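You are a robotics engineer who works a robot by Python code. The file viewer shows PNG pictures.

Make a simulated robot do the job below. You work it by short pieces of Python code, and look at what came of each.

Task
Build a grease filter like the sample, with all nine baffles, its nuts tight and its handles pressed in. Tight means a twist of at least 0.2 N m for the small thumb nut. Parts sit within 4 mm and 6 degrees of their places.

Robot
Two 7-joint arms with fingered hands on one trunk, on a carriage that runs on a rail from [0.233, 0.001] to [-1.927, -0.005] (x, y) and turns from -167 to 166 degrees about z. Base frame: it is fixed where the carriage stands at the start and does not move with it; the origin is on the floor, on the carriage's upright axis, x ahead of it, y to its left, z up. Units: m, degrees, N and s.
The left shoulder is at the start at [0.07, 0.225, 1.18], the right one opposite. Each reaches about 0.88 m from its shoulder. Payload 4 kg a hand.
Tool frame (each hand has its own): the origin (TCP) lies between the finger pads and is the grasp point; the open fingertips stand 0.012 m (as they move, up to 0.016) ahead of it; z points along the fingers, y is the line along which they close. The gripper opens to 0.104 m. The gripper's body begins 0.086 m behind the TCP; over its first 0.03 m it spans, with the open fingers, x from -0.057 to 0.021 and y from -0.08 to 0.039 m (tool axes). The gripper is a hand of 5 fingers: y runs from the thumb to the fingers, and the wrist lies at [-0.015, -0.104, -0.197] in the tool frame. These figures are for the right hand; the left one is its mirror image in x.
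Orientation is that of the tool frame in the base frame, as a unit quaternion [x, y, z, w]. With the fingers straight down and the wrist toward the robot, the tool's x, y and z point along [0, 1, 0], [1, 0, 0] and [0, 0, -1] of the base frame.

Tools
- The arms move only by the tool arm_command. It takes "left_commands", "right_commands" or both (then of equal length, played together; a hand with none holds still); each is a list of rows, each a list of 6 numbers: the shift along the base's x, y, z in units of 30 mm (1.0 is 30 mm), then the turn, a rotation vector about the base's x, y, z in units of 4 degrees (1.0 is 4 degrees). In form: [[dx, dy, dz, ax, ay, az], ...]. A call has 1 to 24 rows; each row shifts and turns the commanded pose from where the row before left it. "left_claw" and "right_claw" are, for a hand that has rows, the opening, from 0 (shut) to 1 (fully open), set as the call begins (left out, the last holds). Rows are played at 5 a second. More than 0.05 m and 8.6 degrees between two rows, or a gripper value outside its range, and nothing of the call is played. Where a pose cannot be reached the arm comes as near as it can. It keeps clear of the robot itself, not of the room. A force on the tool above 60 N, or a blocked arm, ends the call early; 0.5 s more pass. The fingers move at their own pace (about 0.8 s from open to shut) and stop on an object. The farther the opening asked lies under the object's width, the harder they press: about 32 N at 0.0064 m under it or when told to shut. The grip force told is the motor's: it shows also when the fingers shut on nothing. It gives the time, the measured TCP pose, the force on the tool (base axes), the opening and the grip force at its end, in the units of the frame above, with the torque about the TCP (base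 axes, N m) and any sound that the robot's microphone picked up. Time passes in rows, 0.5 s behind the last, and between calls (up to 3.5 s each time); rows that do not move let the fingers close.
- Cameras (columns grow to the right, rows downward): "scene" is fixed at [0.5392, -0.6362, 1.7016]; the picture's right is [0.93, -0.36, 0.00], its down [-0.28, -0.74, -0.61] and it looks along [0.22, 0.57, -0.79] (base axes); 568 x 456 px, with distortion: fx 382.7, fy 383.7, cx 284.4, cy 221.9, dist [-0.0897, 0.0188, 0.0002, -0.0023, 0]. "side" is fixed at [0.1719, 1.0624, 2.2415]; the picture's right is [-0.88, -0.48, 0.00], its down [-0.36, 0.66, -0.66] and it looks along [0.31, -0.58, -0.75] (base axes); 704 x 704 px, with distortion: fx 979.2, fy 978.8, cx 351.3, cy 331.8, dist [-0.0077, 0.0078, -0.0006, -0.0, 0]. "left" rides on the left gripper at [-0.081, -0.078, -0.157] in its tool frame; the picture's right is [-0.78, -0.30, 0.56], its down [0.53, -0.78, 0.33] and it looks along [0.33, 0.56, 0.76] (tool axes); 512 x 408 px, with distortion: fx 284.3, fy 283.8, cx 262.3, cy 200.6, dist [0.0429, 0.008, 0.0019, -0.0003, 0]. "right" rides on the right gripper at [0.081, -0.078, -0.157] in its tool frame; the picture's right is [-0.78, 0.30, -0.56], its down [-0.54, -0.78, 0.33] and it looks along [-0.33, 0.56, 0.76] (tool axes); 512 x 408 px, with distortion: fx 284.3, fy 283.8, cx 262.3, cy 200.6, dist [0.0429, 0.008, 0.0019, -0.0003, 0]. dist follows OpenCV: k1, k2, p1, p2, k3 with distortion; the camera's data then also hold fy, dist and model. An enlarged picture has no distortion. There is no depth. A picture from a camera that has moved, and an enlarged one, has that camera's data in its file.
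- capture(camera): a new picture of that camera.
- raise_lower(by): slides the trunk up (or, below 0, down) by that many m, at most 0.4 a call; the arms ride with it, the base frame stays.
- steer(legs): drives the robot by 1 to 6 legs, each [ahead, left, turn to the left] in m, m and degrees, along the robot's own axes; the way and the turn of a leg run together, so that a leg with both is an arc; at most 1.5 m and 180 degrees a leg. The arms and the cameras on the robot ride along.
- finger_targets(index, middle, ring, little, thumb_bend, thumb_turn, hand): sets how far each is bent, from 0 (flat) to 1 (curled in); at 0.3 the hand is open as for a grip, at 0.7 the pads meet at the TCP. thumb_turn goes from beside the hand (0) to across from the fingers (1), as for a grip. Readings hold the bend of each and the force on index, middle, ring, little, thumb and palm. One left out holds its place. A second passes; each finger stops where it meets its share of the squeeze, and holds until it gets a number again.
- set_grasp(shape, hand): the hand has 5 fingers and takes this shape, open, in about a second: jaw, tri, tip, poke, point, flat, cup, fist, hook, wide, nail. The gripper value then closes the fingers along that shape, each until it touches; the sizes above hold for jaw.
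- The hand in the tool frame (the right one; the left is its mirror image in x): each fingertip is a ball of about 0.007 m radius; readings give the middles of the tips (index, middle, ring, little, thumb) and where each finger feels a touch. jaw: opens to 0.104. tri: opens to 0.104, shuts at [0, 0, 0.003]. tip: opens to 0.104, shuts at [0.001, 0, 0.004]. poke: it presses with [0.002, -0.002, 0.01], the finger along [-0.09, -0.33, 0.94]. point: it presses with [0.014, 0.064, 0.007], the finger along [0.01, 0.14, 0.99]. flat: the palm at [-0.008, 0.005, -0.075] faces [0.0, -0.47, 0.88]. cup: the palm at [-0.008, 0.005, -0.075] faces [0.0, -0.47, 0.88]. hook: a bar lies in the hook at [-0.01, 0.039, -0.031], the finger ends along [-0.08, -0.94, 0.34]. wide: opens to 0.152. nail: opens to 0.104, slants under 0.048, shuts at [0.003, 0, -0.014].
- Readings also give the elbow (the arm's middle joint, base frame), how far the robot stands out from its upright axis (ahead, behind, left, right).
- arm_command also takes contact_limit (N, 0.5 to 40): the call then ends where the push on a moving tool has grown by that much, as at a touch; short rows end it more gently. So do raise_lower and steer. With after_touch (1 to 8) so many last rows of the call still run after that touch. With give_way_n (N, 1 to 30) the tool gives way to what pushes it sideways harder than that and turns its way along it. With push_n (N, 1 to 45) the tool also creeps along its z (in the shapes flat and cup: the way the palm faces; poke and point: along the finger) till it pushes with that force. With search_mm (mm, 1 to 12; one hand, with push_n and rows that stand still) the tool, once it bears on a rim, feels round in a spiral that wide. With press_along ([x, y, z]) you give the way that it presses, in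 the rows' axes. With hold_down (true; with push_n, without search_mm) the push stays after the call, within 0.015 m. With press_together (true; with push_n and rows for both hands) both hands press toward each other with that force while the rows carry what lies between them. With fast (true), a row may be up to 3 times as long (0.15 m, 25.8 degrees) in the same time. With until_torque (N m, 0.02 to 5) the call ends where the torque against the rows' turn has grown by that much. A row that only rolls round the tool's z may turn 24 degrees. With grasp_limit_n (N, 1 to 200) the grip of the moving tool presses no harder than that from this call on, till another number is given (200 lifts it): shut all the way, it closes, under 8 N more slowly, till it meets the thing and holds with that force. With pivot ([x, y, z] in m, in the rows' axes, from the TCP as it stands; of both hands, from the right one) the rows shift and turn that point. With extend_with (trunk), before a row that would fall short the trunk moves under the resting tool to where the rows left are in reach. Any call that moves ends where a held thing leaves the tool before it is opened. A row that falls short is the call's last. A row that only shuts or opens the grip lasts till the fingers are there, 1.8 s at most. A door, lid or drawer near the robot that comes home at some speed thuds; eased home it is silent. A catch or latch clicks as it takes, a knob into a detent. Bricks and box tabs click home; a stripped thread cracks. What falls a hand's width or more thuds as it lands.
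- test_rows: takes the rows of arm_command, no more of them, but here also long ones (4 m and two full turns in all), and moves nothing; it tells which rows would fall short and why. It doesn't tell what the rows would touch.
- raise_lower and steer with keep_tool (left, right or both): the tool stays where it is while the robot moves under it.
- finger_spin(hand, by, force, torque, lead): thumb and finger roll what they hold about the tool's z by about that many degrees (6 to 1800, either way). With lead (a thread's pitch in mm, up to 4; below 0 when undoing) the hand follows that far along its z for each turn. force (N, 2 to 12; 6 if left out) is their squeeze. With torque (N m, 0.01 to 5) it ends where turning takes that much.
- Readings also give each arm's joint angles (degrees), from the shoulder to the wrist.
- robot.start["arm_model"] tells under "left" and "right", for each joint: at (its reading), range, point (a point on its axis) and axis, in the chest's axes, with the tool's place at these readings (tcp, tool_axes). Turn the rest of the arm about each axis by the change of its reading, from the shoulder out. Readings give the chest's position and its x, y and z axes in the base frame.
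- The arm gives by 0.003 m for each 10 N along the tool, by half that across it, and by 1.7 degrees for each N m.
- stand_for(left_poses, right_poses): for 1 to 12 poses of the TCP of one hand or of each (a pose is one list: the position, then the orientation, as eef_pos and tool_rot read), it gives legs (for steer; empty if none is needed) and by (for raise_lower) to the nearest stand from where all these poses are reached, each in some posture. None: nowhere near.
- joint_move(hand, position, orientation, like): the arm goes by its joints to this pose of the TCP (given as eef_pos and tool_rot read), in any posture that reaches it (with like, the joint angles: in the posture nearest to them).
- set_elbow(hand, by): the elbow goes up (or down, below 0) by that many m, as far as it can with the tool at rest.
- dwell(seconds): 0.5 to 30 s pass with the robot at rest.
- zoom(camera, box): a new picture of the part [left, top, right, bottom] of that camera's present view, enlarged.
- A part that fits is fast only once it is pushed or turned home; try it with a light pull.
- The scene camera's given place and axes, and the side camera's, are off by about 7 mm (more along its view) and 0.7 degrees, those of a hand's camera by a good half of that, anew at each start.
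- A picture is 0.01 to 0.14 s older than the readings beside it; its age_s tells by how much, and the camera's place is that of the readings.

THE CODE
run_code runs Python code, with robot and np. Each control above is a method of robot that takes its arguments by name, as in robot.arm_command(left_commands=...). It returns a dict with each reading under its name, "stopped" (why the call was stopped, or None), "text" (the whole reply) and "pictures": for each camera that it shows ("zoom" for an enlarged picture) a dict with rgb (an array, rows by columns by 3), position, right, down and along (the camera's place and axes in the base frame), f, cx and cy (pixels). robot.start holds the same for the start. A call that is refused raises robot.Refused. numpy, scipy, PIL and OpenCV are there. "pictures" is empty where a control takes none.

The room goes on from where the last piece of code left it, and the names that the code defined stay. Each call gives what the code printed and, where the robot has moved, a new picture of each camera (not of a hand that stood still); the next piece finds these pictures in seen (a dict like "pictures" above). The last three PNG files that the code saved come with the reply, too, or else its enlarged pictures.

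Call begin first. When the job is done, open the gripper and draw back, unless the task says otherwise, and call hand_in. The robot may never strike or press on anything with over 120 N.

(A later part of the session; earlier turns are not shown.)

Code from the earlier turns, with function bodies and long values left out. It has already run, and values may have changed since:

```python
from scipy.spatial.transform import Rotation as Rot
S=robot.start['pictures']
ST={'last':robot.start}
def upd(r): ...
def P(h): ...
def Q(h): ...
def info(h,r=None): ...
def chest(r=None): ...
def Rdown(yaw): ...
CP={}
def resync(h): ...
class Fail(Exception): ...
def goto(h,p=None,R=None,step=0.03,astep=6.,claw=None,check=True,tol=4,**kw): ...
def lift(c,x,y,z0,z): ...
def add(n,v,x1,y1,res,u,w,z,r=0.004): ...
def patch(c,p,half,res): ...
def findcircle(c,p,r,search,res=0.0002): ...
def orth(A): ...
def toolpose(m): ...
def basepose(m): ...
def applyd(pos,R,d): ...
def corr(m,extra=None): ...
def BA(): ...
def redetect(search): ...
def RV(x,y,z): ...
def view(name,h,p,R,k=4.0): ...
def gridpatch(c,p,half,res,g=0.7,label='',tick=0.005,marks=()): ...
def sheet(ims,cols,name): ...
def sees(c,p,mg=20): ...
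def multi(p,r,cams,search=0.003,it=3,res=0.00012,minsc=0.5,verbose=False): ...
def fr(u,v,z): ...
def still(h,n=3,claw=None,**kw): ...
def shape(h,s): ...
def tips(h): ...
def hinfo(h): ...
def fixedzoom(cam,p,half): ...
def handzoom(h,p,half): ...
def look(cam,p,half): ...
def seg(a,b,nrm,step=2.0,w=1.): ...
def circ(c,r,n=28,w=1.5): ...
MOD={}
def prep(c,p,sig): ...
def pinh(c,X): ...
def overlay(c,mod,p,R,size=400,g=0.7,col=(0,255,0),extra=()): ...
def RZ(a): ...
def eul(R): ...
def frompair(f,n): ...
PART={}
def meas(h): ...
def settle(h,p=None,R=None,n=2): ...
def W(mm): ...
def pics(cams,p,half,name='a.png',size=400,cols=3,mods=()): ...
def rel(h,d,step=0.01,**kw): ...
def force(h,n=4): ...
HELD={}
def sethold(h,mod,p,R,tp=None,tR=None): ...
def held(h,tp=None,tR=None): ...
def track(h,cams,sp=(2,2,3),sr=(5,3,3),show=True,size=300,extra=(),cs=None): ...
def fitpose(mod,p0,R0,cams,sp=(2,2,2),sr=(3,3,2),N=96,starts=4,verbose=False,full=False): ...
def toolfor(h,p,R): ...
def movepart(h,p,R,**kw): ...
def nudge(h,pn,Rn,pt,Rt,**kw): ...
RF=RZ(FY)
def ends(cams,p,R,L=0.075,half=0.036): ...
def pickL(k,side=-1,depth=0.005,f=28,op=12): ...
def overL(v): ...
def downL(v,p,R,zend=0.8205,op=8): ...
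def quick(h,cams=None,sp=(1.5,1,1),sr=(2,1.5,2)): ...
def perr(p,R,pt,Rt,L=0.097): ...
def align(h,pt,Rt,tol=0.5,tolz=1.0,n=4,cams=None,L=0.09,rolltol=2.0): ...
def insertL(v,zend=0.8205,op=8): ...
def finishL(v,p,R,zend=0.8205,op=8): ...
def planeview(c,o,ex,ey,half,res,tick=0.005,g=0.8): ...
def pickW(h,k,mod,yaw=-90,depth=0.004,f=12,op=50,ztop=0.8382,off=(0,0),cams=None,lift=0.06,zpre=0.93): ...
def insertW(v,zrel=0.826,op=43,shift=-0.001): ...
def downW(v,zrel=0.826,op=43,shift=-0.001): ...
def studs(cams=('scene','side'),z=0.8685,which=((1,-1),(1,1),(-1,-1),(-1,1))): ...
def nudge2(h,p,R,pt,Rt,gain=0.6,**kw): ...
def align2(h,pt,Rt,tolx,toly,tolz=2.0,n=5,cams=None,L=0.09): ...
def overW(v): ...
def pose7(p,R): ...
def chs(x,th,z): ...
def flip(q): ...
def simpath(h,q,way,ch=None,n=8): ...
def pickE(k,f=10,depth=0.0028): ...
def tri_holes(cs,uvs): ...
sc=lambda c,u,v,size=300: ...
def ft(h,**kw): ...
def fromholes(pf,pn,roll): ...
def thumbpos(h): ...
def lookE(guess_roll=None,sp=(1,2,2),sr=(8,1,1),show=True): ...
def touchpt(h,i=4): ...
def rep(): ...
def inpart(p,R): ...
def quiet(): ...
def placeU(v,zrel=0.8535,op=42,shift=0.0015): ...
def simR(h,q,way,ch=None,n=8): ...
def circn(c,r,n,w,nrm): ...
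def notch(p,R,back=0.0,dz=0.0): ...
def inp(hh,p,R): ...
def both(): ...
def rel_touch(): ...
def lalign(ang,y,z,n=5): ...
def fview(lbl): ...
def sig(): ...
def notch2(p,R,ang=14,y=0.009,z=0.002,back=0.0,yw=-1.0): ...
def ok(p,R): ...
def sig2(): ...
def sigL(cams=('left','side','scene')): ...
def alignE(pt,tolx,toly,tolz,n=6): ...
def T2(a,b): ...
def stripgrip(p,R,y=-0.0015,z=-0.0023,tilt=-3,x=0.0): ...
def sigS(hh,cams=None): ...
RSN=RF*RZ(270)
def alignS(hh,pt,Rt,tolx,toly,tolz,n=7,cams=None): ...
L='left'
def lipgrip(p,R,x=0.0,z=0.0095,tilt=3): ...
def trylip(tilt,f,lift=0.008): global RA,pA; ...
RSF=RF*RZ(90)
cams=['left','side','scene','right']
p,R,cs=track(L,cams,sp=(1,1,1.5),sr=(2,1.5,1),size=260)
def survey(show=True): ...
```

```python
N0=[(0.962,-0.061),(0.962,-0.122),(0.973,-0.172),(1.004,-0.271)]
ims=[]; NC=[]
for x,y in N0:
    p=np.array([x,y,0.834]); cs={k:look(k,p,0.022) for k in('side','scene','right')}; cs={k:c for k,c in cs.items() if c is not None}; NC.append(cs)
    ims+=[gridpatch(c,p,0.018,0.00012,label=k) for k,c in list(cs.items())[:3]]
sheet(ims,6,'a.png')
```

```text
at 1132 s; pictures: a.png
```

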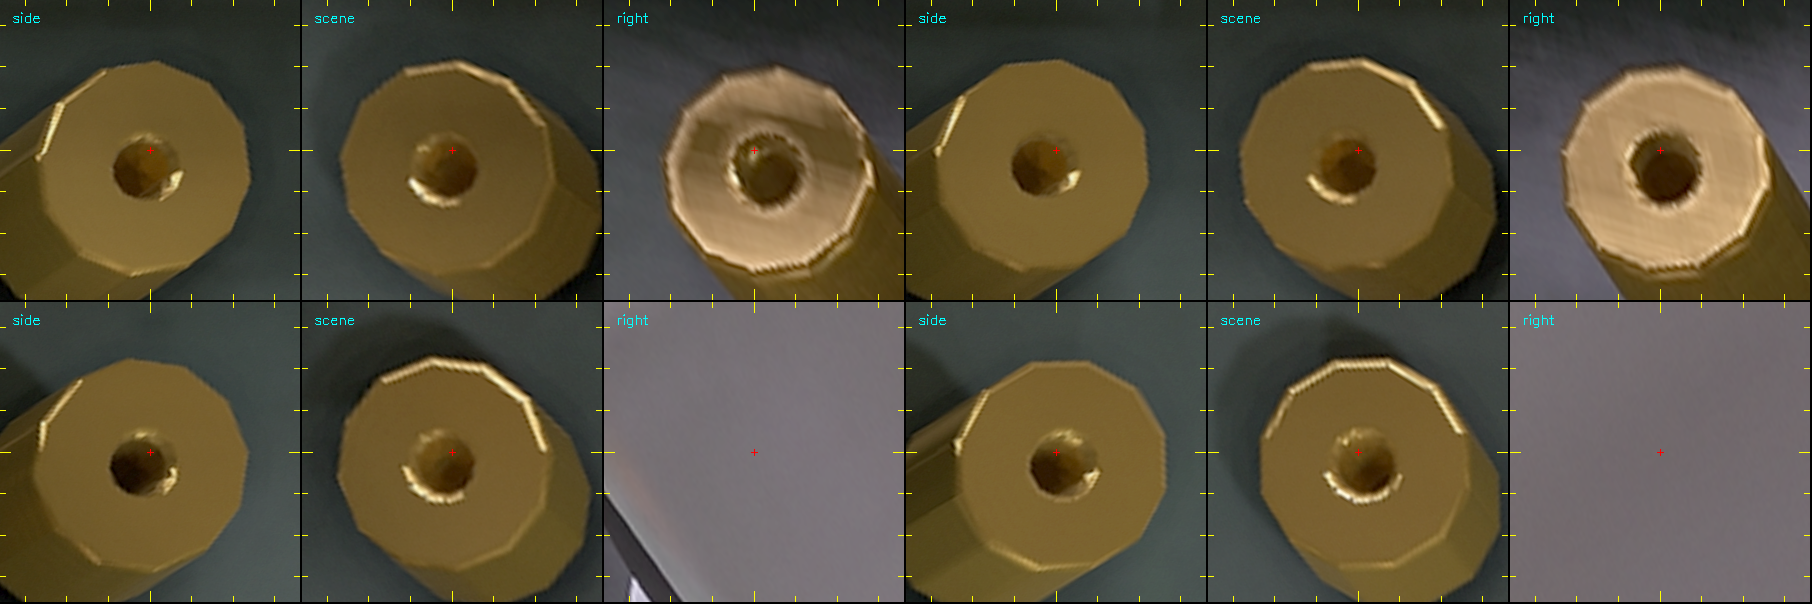

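```python
def nutmodel(Rc=12.8,H=14.0):
    m=[]
    for k in range(12):
        a0,a1=np.radians(30*k-15),np.radians(30*k+15); am=np.radians(30*k); n=[np.cos(am),np.sin(am),0]
        A=np.array([Rc*np.cos(a0),Rc*np.sin(a0),0]);B=np.array([Rc*np.cos(a1),Rc*np.sin(a1),0])
        m.append(seg(A+[0,0,-0.2],B+[0,0,-0.2],[[0,0,1],n],step=1.1)); m.append(seg(A+[0,0,-H],B+[0,0,-H],[n],step=1.3,w=0.8))
        an=am+np.radians(30); m.append(seg(B+[0,0,-1],B+[0,0,1-H],[n,[np.cos(an),np.sin(an),0]],step=2.4,w=0.5))
    m.append(circ([0,0,0],4.2,n=24,w=1.0)); return np.vstack(m)
MOD['N']=nutmodel()
def fitnut(p,cs,sp=(1.5,1.5,.7),tilt=0.3,R0=None,yaws=(0,10,20)):
    res=[fitpose('N',p,(R0 if R0 is not None else RZ(0))*RZ(a),cs,sp,(tilt,tilt,5),starts=2,full=True) for a in yaws]; return max(res,key=lambda a:a[2].sum())
ims=[]
for i,(x,y) in enumerate(N0):
    cs=[c for k,c in NC[i].items() if not(k=='right' and i>1)]; p,R,q=fitnut(np.array([x-0.002,y,0.834]),cs); PART['N%d'%i]=(p,R); print(i,p,eul(R),q.round(2)); ims+=[overlay(c,'N',p,R,250) for c in cs[:2]]
sheet(ims,4,'a.png')
qR=np.array(ST['last']['right_joint angles'])
def chest_turn(d):
    c,Rc=chest(); return c,RZ(d).as_matrix()@Rc
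for d in (0,20):
  print('turn',d)
  for i,yw in ((3,-10),(2,-40),(1,-78),(0,-78)):
    p=PART['N%d'%i][0]; o=simR('right',qR,[tuple(CP['right']),([0.85,-0.25,0.93],Rdown(0)),(p+[0,0,0.06],Rdown(yw)),(p,Rdown(yw))],chest_turn(d)); print(i,o[-2],o[-1])
```

```text
0 [ 0.9608 -0.0615  0.8331] [-0.21  1.06  8.17] [0.77 0.28 0.87]
1 [ 0.961  -0.1214  0.8331] [-0.48  1.01  5.18] [0.77 0.33 0.91]
2 [ 0.9716 -0.1711  0.8342] [-0.38 -0.34 22.17] [0.67 0.79]
3 [ 1.0025 -0.2719  0.8343] [ 0.3  -0.01  1.85] [0.71 0.8 ]
turn 0
3 (array([ 75.,  38., -70.,  61.,  52., -64.,  40.]), 0.0) (array([ 68.,  36., -66.,  58.,  47., -59.,  39.]), 0.0)
2 (array([ 81.,  26., -83.,  64.,  45., -85.,  84.]), 0.0) (array([ 75.,  24., -82.,  61.,  40., -81.,  86.]), 0.0)
1 (array([ 86.,   3., -93.,  32.,  56., -99., 111.]), 0.0) (array([ 79.,   0., -86.,  26.,  46., -95., 110.]), 0.0)
0 (array([ 85., -14., -90.,   7.,  52., -94., 104.]), 0.0027) (array([ 80., -16., -77.,   2.,  37., -89., 105.]), 0.0159)
turn 20
3 (array([ 63.,  73., -63.,  81.,  56., -63.,  48.]), 0.0) (array([ 54.,  71., -61.,  78.,  52., -56.,  51.]), 0.0)
2 (array([ 74.,  60., -76.,  87.,  45., -90.,  91.]), 0.0) (array([ 70.,  58., -80.,  84.,  43., -84.,  95.]), 0.0)
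1 (array([  89.,   43.,  -98.,   69.,   64., -105.,  127.]), 0.0) (array([  83.,   41.,  -99.,   66.,   62., -100.,  130.]), 0.0)
0 (array([  90.,   34., -101.,   62.,   68., -105.,  130.]), 0.0) (array([  84.,   32., -101.,   59.,   65., -100.,  131.]), 0.0)
at 1132 s; pictures: a.png
```

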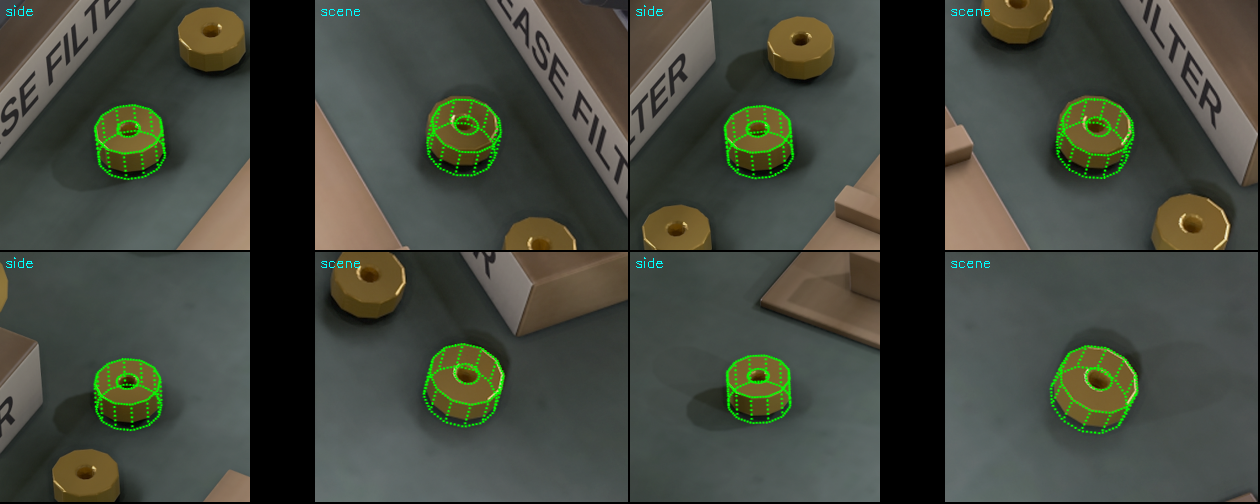

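```python
ims=[]
for cam,p in (('side',[1.0025,-0.2719,0.828]),('scene',[1.0025,-0.2719,0.828]),('right',[0.961,-0.0615,0.828]),('side',[1.018,0.126,0.885]),('scene',[1.018,-0.142,0.885]),('right',[1.018,-0.142,0.885])):
    c=look(cam,np.array(p),0.022)
    if c is not None: ims.append(overlay(c,None,None,None,420,g=0.5))
sheet(ims,3,'a.png')
```

```text
at 1132 s; pictures: a.png
```

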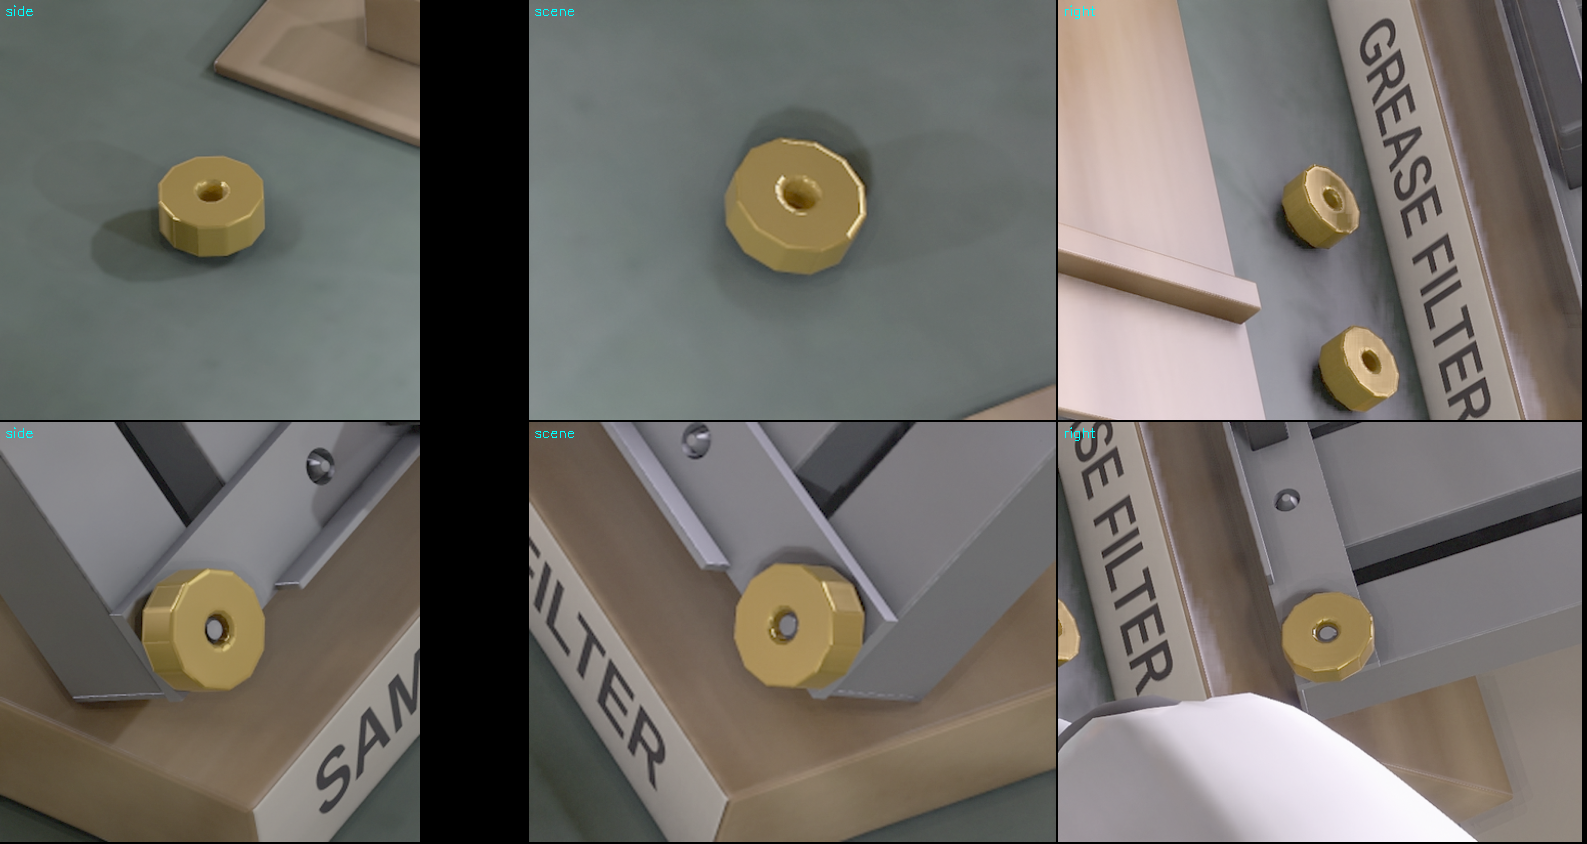

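```python
MOD['N']=nutmodel(H=10.0)
for i,(x,y) in enumerate(N0):
    cs=[NC[i]['side'],NC[i]['scene']]; p,R,q=fitnut(np.array([x-0.002,y,0.834]),cs); PART['N%d'%i]=(p,RZ(eul(R)[2])); print(i,p,eul(R),q.round(2))
h='right'; resync(h)
goto(h,[0.80,-0.30,0.96],Rdown(10),step=0.04,astep=7); shape(h,'tip'); still(h,5,W(32),grasp_limit_n=8); hinfo(h)
p,R=PART['N3']; yw=eul(R)[2]; Rg=Rdown(yw); T=tips(h); mid=(T[0]+T[4])/2; print(mid)
g=p+[0,0,-0.0035]-Rg.apply(mid)
goto(h,g+[0,0,0.07],Rg,step=0.03); goto(h,g+[0,0,0.018],Rg,step=0.015); print(settle(h,n=2)); inp(h,p,R); info(h)
cs=pics(['right','side','scene'],p+[0,0,0.005],0.04,mods=[('N',p,R,(0,255,0))],size=380)
```

```text
0 [ 0.9599 -0.0604  0.8342] [ 0.27 -0.41  8.46] [0.97 0.8 ]
1 [ 0.9602 -0.1205  0.8342] [-0.19 -0.34  5.2 ] [0.9  0.82]
2 [ 0.9716 -0.1711  0.8342] [-0.36 -0.2  22.23] [0.8  0.91]
3 [ 1.0025 -0.2718  0.8343] [0.17 0.04 1.8 ] [0.85 0.93]
tip w 0.0335 gf 0.0 bend [0.57, 0.93, 0.95, 0.96, 0.57, 1.0] ff [0.0, 0.0, 0.1, 0.0, 0.0, 0.0] tips [[0.6, 23.3, 3.5], [-9.5, -4.1, -47.4], [-24.7, -7.5, -55.5], [-35.9, -8.2, -61.8], [-0.7, -23.3, 2.9]]
[-0.0001  0.      0.0032]
(array([ 1.2179, -0.379 , -0.1956]), array([-0.1541, -0.2619, -0.3695]))
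right tips in part [[24.5, 0.1, 14.1], [-3.2, -9.7, 64.9], [-22.1, -0.9, 14.5]] touch [None, None, None] ff [0.0, 0.0, 0.0, 0.0, 0.0, 0.0]
right t 1143.3 pos [ 1.0036 -0.2721  0.8514] F [0.7, -0.3, 0.2] T [0.02, 0.01, 0.03] w 0.0336 gf 0.1 J [71.3, 38.5, -70.4, 57.3, 58.5, -54.0, 25.3] stop None
at 1143 s; pictures: scene, right, side, a.png
```

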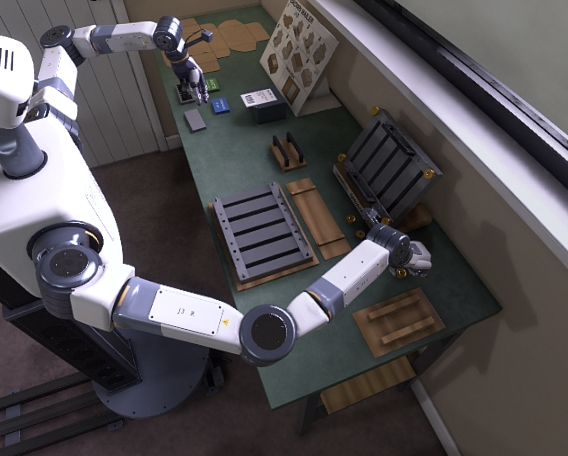

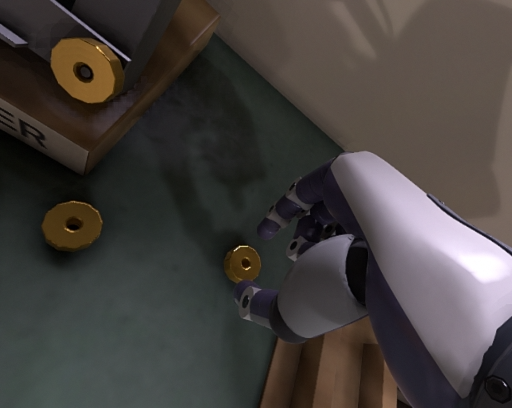

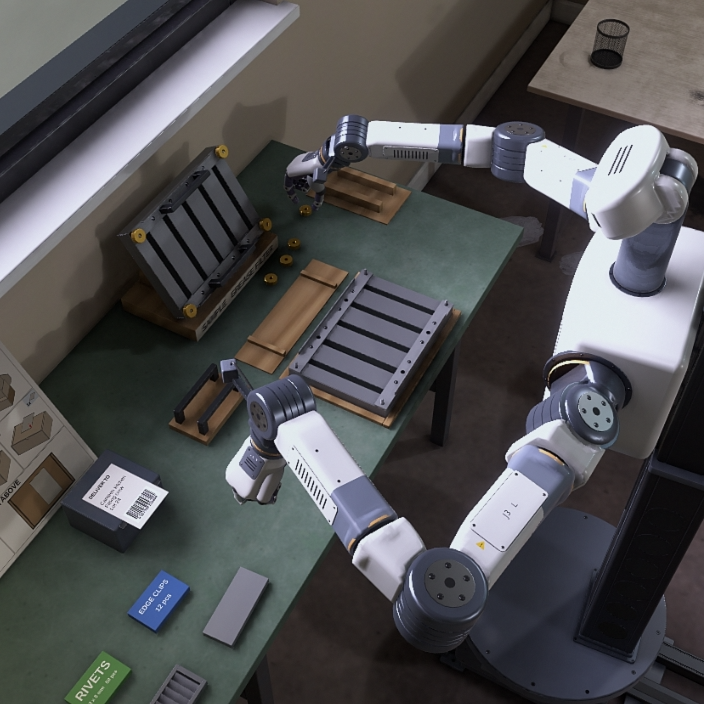

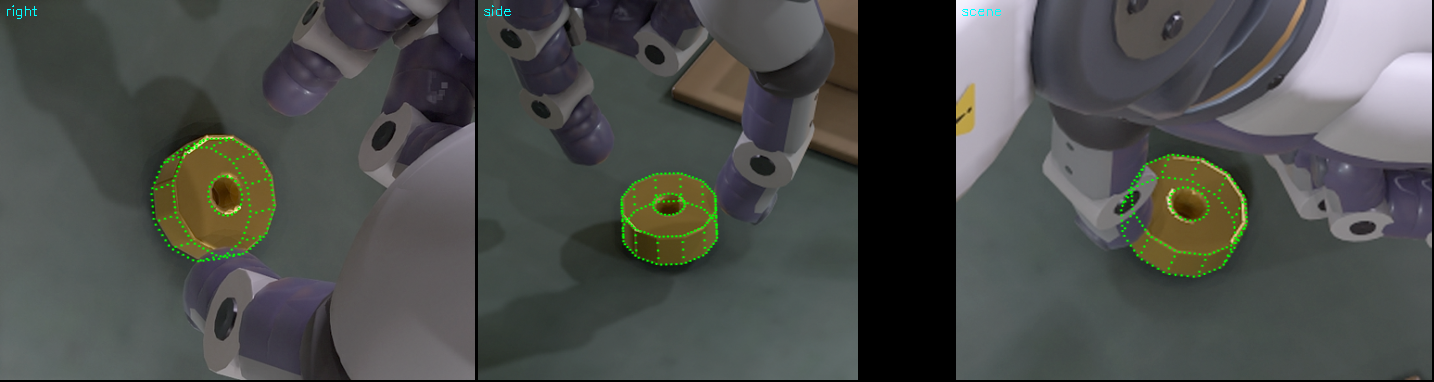

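```python
def nutpose(hh,cams=None,sp=(1.5,1.5,1.5),sr=(4,4,6),show=True,p=None,R=None):
    tp,tR=meas(hh)
    if p is None: p,R=held(hh,tp,tR)
    cs=[c for c in (look(k,p+[0,0,-0.004],0.028) for k in (cams or [hh,'side','scene'])) if c is not None]
    p,R,q=fitpose('N',p,R,cs,sp,sr,starts=3,full=True); sethold(hh,'N',p,R,tp,tR)
    print('  nut',p,eul(R),q.round(1),'in tool',(HELD[hh][1]*1000).round(1))
    if show: sheet([overlay(c,'N',p,R,330) for c in cs],3,'a.png')
    return p,R
def picknut(hh,k,yw,f=8):
    p,R=PART[k]; Rg=Rdown(yw); g=p+[0,0,-0.0038]-Rg.apply([0,0,0.0032])
    tp,tR=meas(hh); r=rel(hh,(g-tp)*[0.7,0.7,1],0.004,contact_limit=2); still(hh,1); inp(hh,p,R)
    sethold(hh,'N',p,R); still(hh,6,0.0,grasp_limit_n=f); inp(hh,p,R)
    rel(hh,[0,0,0.012],0.004); still(hh,2); p,R=nutpose(hh); inp(hh,p,R); return p,R
p,R=picknut(h,'N3',yw)
```

```text
right tips in part [[23.3, -0.7, -3.2], [-4.5, -10.5, 47.6], [-23.3, -1.7, -2.9]] touch [None, None, None] ff [0.1, 0.2, 0.0, 0.1, 0.1, 0.0]
right tips in part [[17.0, -1.5, -3.0], [-2.9, -9.6, 57.6], [-19.0, -0.8, -1.8]] touch [[11.9, 0.1, -3.6], None, [-12.6, -1.1, -1.8]] ff [6.8, 0.0, 0.0, 0.0, 6.9, 0.0]
  nut [ 1.0022 -0.2719  0.8462] [-2.68  3.39  4.42] [0.5 0.5 0.4] in tool [ 0.2 -0.5 -0.3]
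right tips in part [[17.7, -1.4, -2.5], [-6.2, -10.4, 57.3], [-17.6, -0.9, -3.1]] touch [[13.1, -0.7, -4.0], None, [-11.7, -0.2, -3.3]] ff [7.0, 0.0, 0.0, 0.0, 7.1, 0.0]
at 1149 s; pictures: scene, right, side, a.png
```

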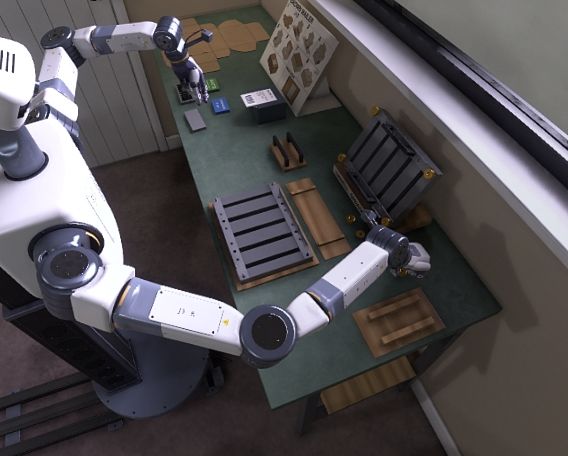

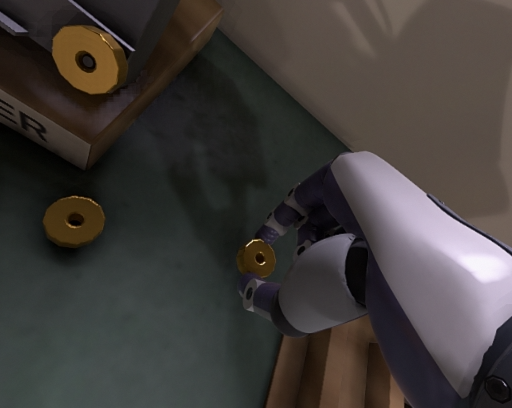

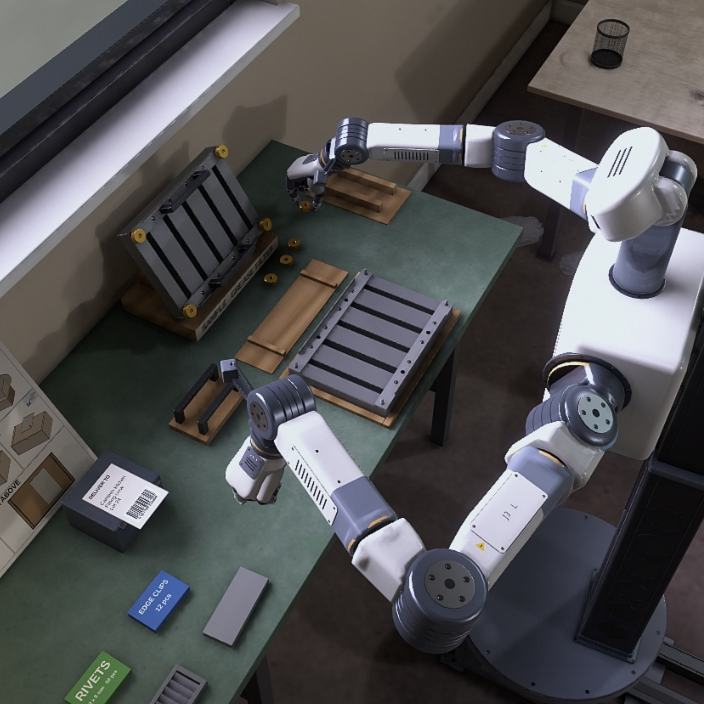

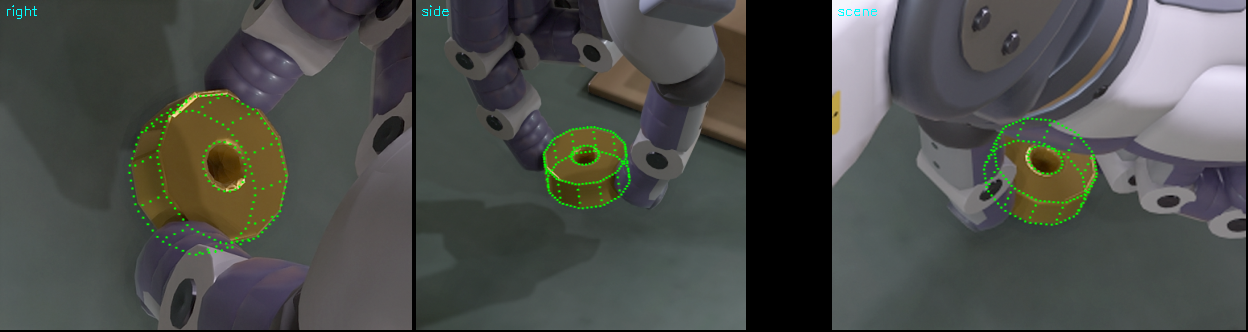

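```python
def levelR(R): return RZ(eul(R)[2])
def stud(su,sv): return fr(su*0.088,sv*0.135,0.8685)
def alignN(hh,S,dz,tol=0.45,ttol=2.5,n=6,cams=None):
    for i in range(n):
        p,R=nutpose(hh,cams,show=False); bot=p+R.apply([0,0,-0.014]); e=(bot-S-[0,0,dz])*1000; tilt=np.degrees(np.arccos(R.apply([0,0,1])[2])); print('  err',e.round(1),'tilt %.1f'%tilt)
        if np.abs(e[:2]).max()<tol and abs(e[2])<1.2 and tilt<ttol: return p,R
        ax=np.cross(R.apply([0,0,1]),[0,0,1]); dR=Rot.from_rotvec(0.7*ax) if tilt>1.5 else RZ(0); gn=1.0 if np.abs(e).max()>2.5 else 0.75
        tgt=bot-e/1000*gn; goto(hh,tgt+dR.apply(CP[hh][0]-bot),dR*CP[hh][1],step=0.005,astep=1.5,check=False); still(hh,2)
    quiet(); raise Fail('nut not aligned')
S=stud(1,-1); print(studs(which=((1,-1),(1,1),(-1,-1),(-1,1))))
rel(h,[0,0,0.055],0.015); p,R=held(h); goto(h,S+[0,0,0.034]+(CP[h][0]-p),None,step=0.025); still(h,2)
p,R=alignN(h,S,0.005); p,R=nutpose(h); info(h)
```

```text
Traceback (most recent call last):
  File "code173", line 10, in <module>
    S=stud(1,-1); print(studs(which=((1,-1),(1,1),(-1,-1),(-1,1))))
                        ~~~~~^^^^^^^^^^^^^^^^^^^^^^^^^^^^^^^^^^^^^
  File "code47", line 7, in studs
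    c=look(cam,p,0.016)
  File "code25", line 22, in look
    def look(cam,p,half): return fixedzoom(cam,p,half) if cam in('side','scene') else handzoom(cam,p,half)
                                 ~~~~~~~~~^^^^^^^^^^^^
  File "code25", line 13, in fixedzoom
    c=corr(dict(S[cam],cam=cam)); uv=proj(c,p)[0]; s=half/((np.array(p)-c['position'])@c['along'])*c['f']; H,W=S[cam]['rgb'].shape[:2]
                ~^^^^^
IndexError: only integers, slices (`:`), ellipsis (`...`), numpy.newaxis (`None`) and integer or boolean arrays are valid indices
at 1149 s; pictures: none, as the robot has not moved
```

```python
S=robot.start['pictures']; print(S.keys())
print(studs()); quiet()
```

```text
dict_keys(['scene', 'right', 'left', 'side'])
(1, -1)  sc(-0.0,-0.1|0.6) si(-0.2,0.2|0.9)
(1, 1)  sc(-0.1,-0.5|0.7) si(-0.1,0.0|0.6)
(-1, -1)  sc(0.1,-0.2|0.7) si(-0.1,0.1|0.9)
(-1, 1)  sc(0.1,-0.5|0.7) si(-0.0,-0.0|0.7)
{(1, -1): array([-0.0001,  0.    ]), (1, 1): array([-0.0001, -0.0002]), (-1, -1): array([ 0.    , -0.0001]), (-1, 1): array([ 0.    , -0.0003])}
at 1149 s; pictures: a.png
```

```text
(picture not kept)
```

```python
SP=stud(1,-1)
rel(h,[0,0,0.055],0.015); p,R=held(h); goto(h,SP+[0,0,0.034]+(CP[h][0]-p),None,step=0.025); still(h,2)
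p,R=alignN(h,SP,0.005); p,R=nutpose(h); info(h)
```

```text
nut [ 0.7898 -0.1419  0.9035] [-0.97  1.39  4.55] [0.7 0.7 0.5] in tool [ 1.3 -0.3 -1.1]
  err [-0.1  0.6 16. ] tilt 1.7
  nut [ 0.7903 -0.1424  0.8869] [0.17 0.1  4.98] [0.7 0.7 0.3] in tool [ 1.1 -0.3 -0.7]
  err [ 0.8  0.4 -0.6] tilt 0.2
  nut [ 0.7893 -0.142   0.888 ] [0.16 0.41 4.94] [0.7 0.7 0.3] in tool [ 1.1 -0.2 -0.5]
  err [-0.3  0.7  0.5] tilt 0.4
  nut [ 0.79   -0.1432  0.8879] [ 0.35 -0.54  6.14] [0.7 0.7 0.3] in tool [ 0.8 -0.  -0.1]
  err [ 0.5 -0.4  0.4] tilt 0.6
  nut [ 0.7893 -0.142   0.8873] [-0.94  0.93  4.13] [0.4 0.7 0.4] in tool [ 0.4 -0.4 -1.1]
  err [-0.5  0.4 -0.2] tilt 1.3
  nut [ 0.79   -0.1435  0.8872] [-0.86  0.51  4.65] [0.3 0.7 0.4] in tool [ 0.3  1.1 -0.6]
  err [ 0.4 -1.  -0.3] tilt 1.0
Traceback (most recent call last):
  File "code175", line 3, in <module>
    p,R=alignN(h,SP,0.005); p,R=nutpose(h); info(h)
        ~~~~~~^^^^^^^^^^^^
  File "code173", line 9, in alignN
    quiet(); raise Fail('nut not aligned')
             ^^^^^^^^^^^^^^^^^^^^^^^^^^^^^
Fail: nut not aligned
at 1160 s; pictures: scene, right, side, a.png
```

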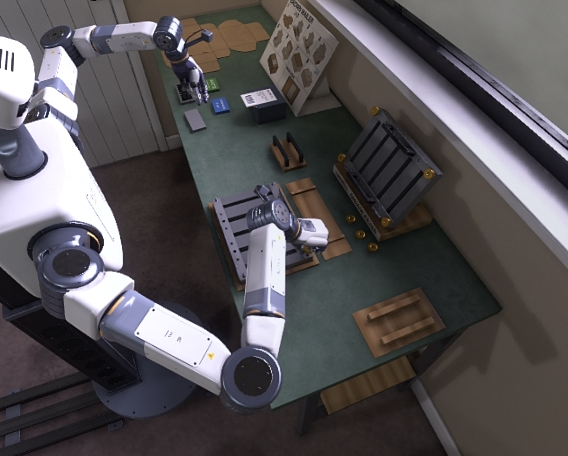

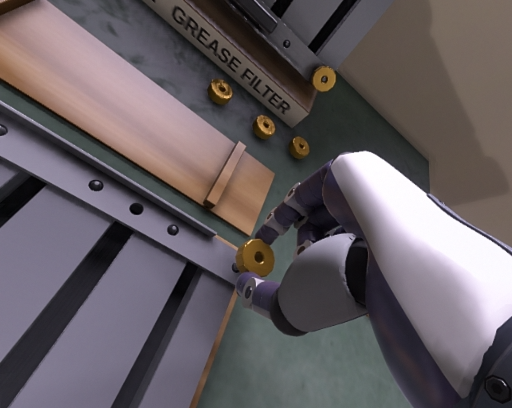

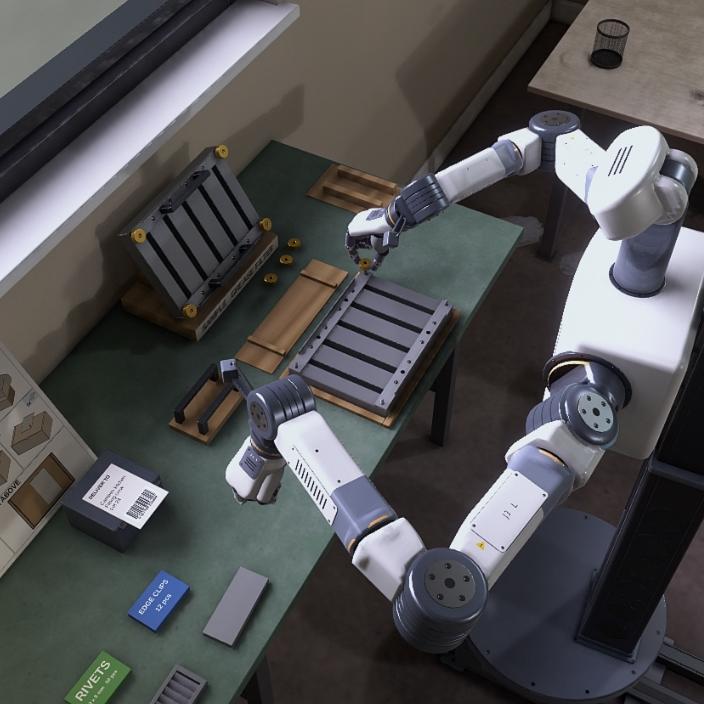

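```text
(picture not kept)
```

```python
p,R=alignN(h,SP,0.005,tol=0.9)
r=rel(h,[0,0,-0.014],0.0015,contact_limit=2.5); still(h,2); info(h); print(r['text'][:600])
p,R=nutpose(h); print('bottom rel. stud tip',((p+R.apply([0,0,-0.014])-SP)*1000).round(1)); inp(h,p,R)
```

```text
nut [ 0.7894 -0.1424  0.8871] [-0.19 -0.11  4.09] [0.3 0.7 0.4] in tool [-0.1  0.4 -0.6]
  err [-0.1  0.3 -0.4] tilt 0.2
STOPPED stopped in row 10 (right hand): the force on the tool changed by as much as was asked; the commanded pose now lies on the row's line, as far along as the tool got
right t 1162.8 pos [ 0.7884 -0.1425  0.8736] F [-0.4, 0.0, -1.5] T [-0.02, 0.04, 0.0] w 0.0218 gf 8.0 J [67.9, 51.9, -76.7, 116.8, 40.7, -77.2, 70.3] stop None
time: 1162.4
left_eef_pos: [0.6583, 0.4186, 0.9982]
left_tool_rot: [0.167, 0.95, -0.258, 0.046]
left_wrist_force: [-0.4, -0.4, -0.3]
left_wrist_torque: [0.01, 0.01, -0.04]
left_gripper_width: 0.0312
left_finger_force: 0.1
left_shape: tri
left_bend: [0.58, 0.58, 0.95, 0.96, 0.58, 1.0]
left_finger forces: [0.0, 0.1, 0.1, 0.0, 0.0, 0.0]
left_fingertips: [[-0.009, 0.0229, 0.0049], [0.0084, 0.0229, 0.0039], [0.0253, -0.0071, -0.0548], [0.0357, -0.0077, -0.0626], [-0.0007, -0.0237, 0.0028]]
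left_joint angles: [118.1, 79.1, -108.3, 112.0, -91.5, 88.4, -79.6]
left_elbow: [0.3163, 0.5679, 1.1743]
right
  nut [ 0.7894 -0.1423  0.8736] [-0.71  2.18  4.17] [0.3 0.6 0.3] in tool [-0.6  0.2 -0.7]
bottom rel. stud tip [-0.7  0.2 -8.9]
right tips in part [[17.6, -0.0, -3.4], [-7.0, -8.9, 57.2], [-17.9, 0.7, -4.6]] touch [[13.1, -0.4, -3.6], None, [-12.3, 0.7, -4.4]] ff [6.6, 0.1, 0.0, 0.1, 6.9, 0.0]
at 1163 s; pictures: scene, right, side, a.png
```

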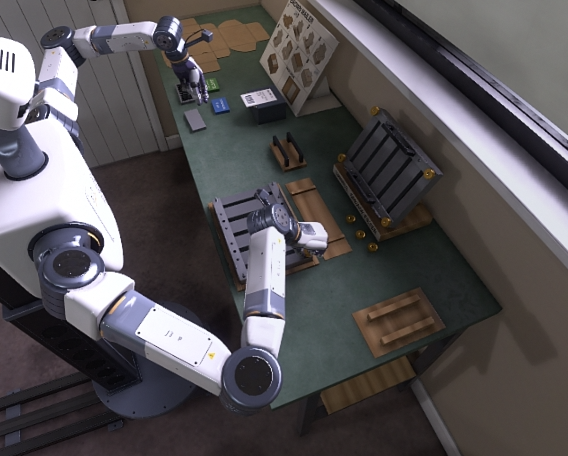

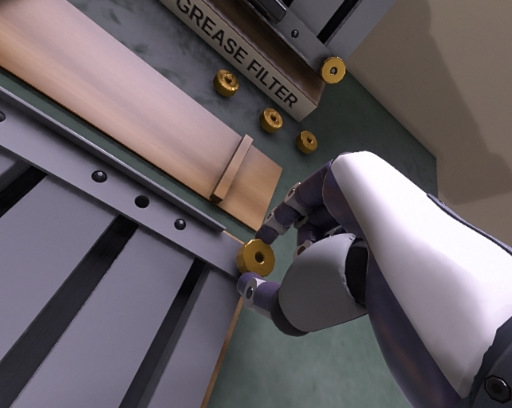

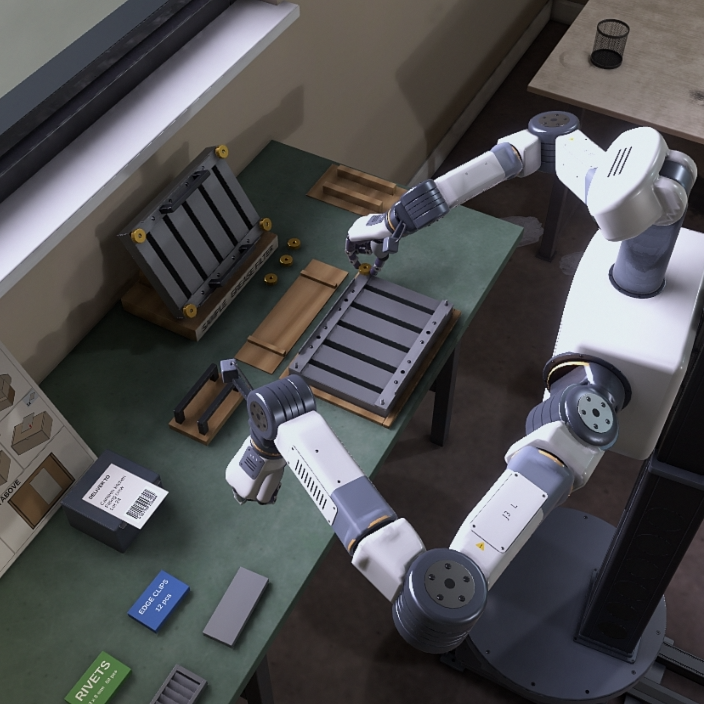

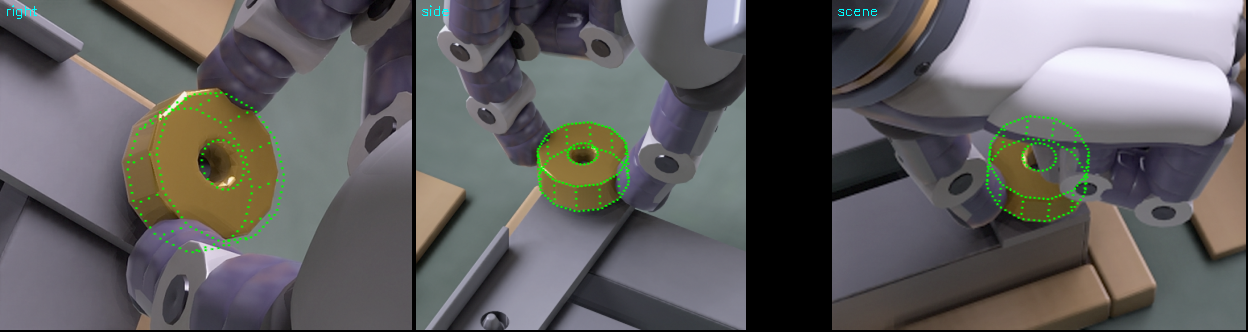

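```python
r=rel(h,[0,0,-0.005],0.001,contact_limit=3.5); still(h,3); info(h); print(ST['last'].get('sound'), [k for k in ST['last'] if 'left' not in k and 'right' not in k])
p,R=nutpose(h,['side','scene']); print('bottom rel. stud tip',((p+R.apply([0,0,-0.014])-SP)*1000).round(1)); inp(h,p,R)
```

```text
STOPPED stopped in row 5 (right hand): the force on the tool changed by as much as was asked; the commanded pose now lies on the row's line, as far along as the tool got
right t 1165.0 pos [ 0.7896 -0.1423  0.8721] F [0.2, 0.9, 0.2] T [0.02, 0.01, -0.01] w 0.0218 gf 8.1 J [67.7, 51.8, -76.6, 116.7, 40.5, -77.2, 70.3] stop None
None ['stopped', 'text', 'time', 'robot x, y, heading', 'stands out', 'chest position', 'chest axes', 'pictures']
  nut [ 0.7893 -0.1424  0.8736] [-0.3   0.86  6.14] [0.7 0.3] in tool [-0.9 -0.2 -1.1]
bottom rel. stud tip [-0.4  0.2 -8.9]
right tips in part [[17.9, -0.4, -4.2], [-5.7, -8.0, 57.0], [-18.0, 1.1, -3.0]] touch [[14.0, 0.2, -5.2], None, [-12.2, 1.0, -5.0]] ff [7.5, 0.0, 0.0, 0.1, 7.2, 0.1]
at 1165 s; pictures: scene, side, a.png
```

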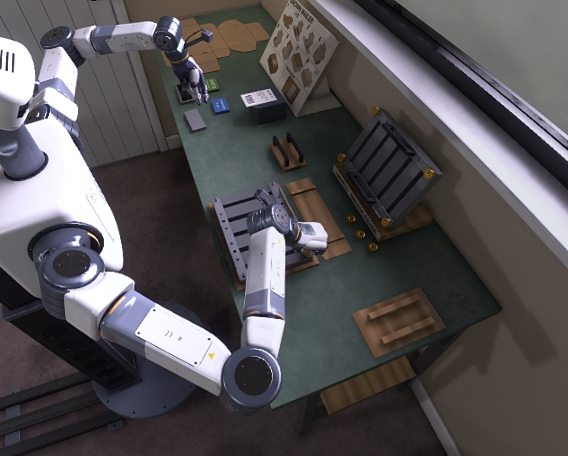

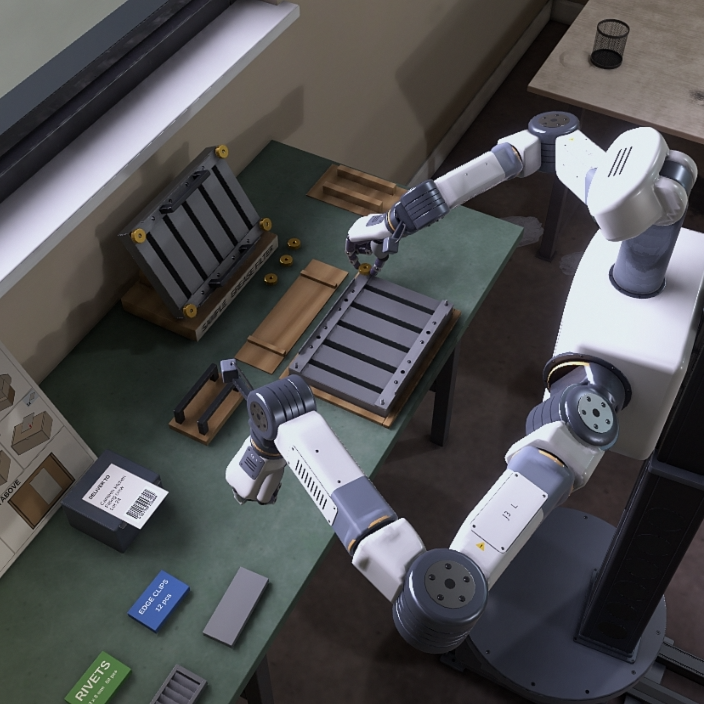

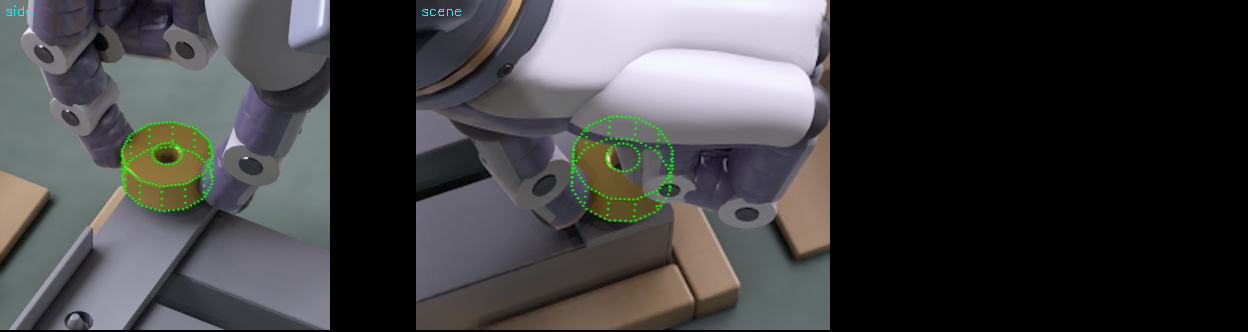

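```python
import inspect
print(P(h),Q(h))
print(ST.keys())
```

```text
[ 0.7896 -0.1423  0.8721] Rotation.from_matrix(array([[-0.0256,  0.9995,  0.021 ],
                            [ 0.9996,  0.0253,  0.013 ],
                            [ 0.0125,  0.0214, -0.9997]]))
dict_keys(['last'])
at 1165 s; pictures: none, as the robot has not moved
```

```python
p0,R0=nutpose(h,['side','scene'],show=False)
r=upd(robot.finger_spin(hand=h,by=360,force=6,torque=0.25,lead=1.0)); print(r['text']); resync(h)
still(h,2); info(h); hinfo(h)
SP=stud(1,-1)
cs=[look(k,SP+[0,0,-0.002],0.028) for k in ['side','scene',h]]
p,R,q=fitnut(np.array([SP[0],SP[1],0.8725]),[c for c in cs if c is not None],sp=(1,1,1.5),tilt=1)
print(p,eul(R),q)
sheet([overlay(c,'N',p,R,400) for c in cs],3,'a.png')
```

```text
nut [ 0.7894 -0.1425  0.8736] [-0.36  0.68  6.57] [0.7 0.3] in tool [-1.  -0.2 -1.1]
time: 1185.5
left_eef_pos: [0.6582, 0.4186, 0.9983]
left_tool_rot: [0.167, 0.95, -0.258, 0.046]
left_wrist_force: [0.1, -1.1, 0.1]
left_wrist_torque: [-0.02, -0.02, -0.03]
left_gripper_width: 0.0312
left_finger_force: 0.1
left_shape: tri
left_bend: [0.58, 0.58, 0.95, 0.96, 0.58, 1.0]
left_finger forces: [0.0, 0.0, 0.0, 0.0, 0.0, 0.0]
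left_fingertips: [[-0.009, 0.0229, 0.0049], [0.0084, 0.0229, 0.0039], [0.0253, -0.0071, -0.0548], [0.0357, -0.0077, -0.0626], [-0.0007, -0.0237, 0.0028]]
left_joint angles: [118.1, 79.1, -108.3, 112.0, -91.5, 88.4, -79.6]
left_elbow: [0.3163, 0.5679, 1.1743]
right_eef_pos: [0.7893, -0.1441, 0.8711]
right_tool_rot: [0.698, 0.716, 0.012, 0.003]
right_wrist_force: [0.2, -0.4, 0.3]
right_wrist_torque: [0.0, 0.02, 0.01]
right_gripper_width: 0.0272
right_finger_force: 0.0
right_shape: tip
right_bend: [0.6, 0.95, 0.97, 0.99, 0.63, 1.0]
right_finger forces: [0.0, 0.1, 0.0, 0.1, 0.0, 0.0]
right_fingertips: [[0.0068, 0.0201, 0.004], [-0.0085, -0.0023, -0.0502], [-0.0246, -0.0063, -0.0594], [-0.0368, -0.0066, -0.0654], [-0.0077, -0.0204, 0.003]]
right_joint angles: [67.6, 51.9, -76.7, 116.7, 40.4, -77.0, 70.3]
right_elbow: [0.5442, -0.453, 1.0608]
trunk travel left (down, up): [-0.636, 0.304]
robot x, y, heading: [0.2228, -0.0001, 4.9]
stands out: [0.598, 2.371, 0.624, 0.55]
chest position: [0.2208, 0.0009, 1.1415]
chest axes: [[0.996, 0.0892, 0.0], [-0.0892, 0.996, 0.0], [0.0, 0.0, 1.0]]
fingers rolled: 365.0
strokes: 10
right t 1186.1 pos [ 0.7894 -0.144   0.8712] F [1.2, 0.1, -0.5] T [0.04, 0.0, 0.0] w 0.0303 gf 0.2 J [67.6, 51.9, -76.7, 116.7, 40.4, -77.0, 70.3] stop None
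tip w 0.0303 gf 0.2 bend [0.58, 0.93, 0.95, 0.96, 0.58, 1.0] ff [0.1, 0.0, 0.0, 0.0, 0.1, 0.0] tips [[-0.3, 22.4, 4.7], [-8.0, -4.2, -46.8], [-25.5, -7.1, -56.3], [-36.0, -9.1, -60.6], [0.0, -22.7, 2.6]]
[ 0.7894 -0.1428  0.872 ] [ 1.73 -0.74  1.93] [0.7232 0.3409 0.8143]
at 1186 s; pictures: scene, right, side, a.png
```

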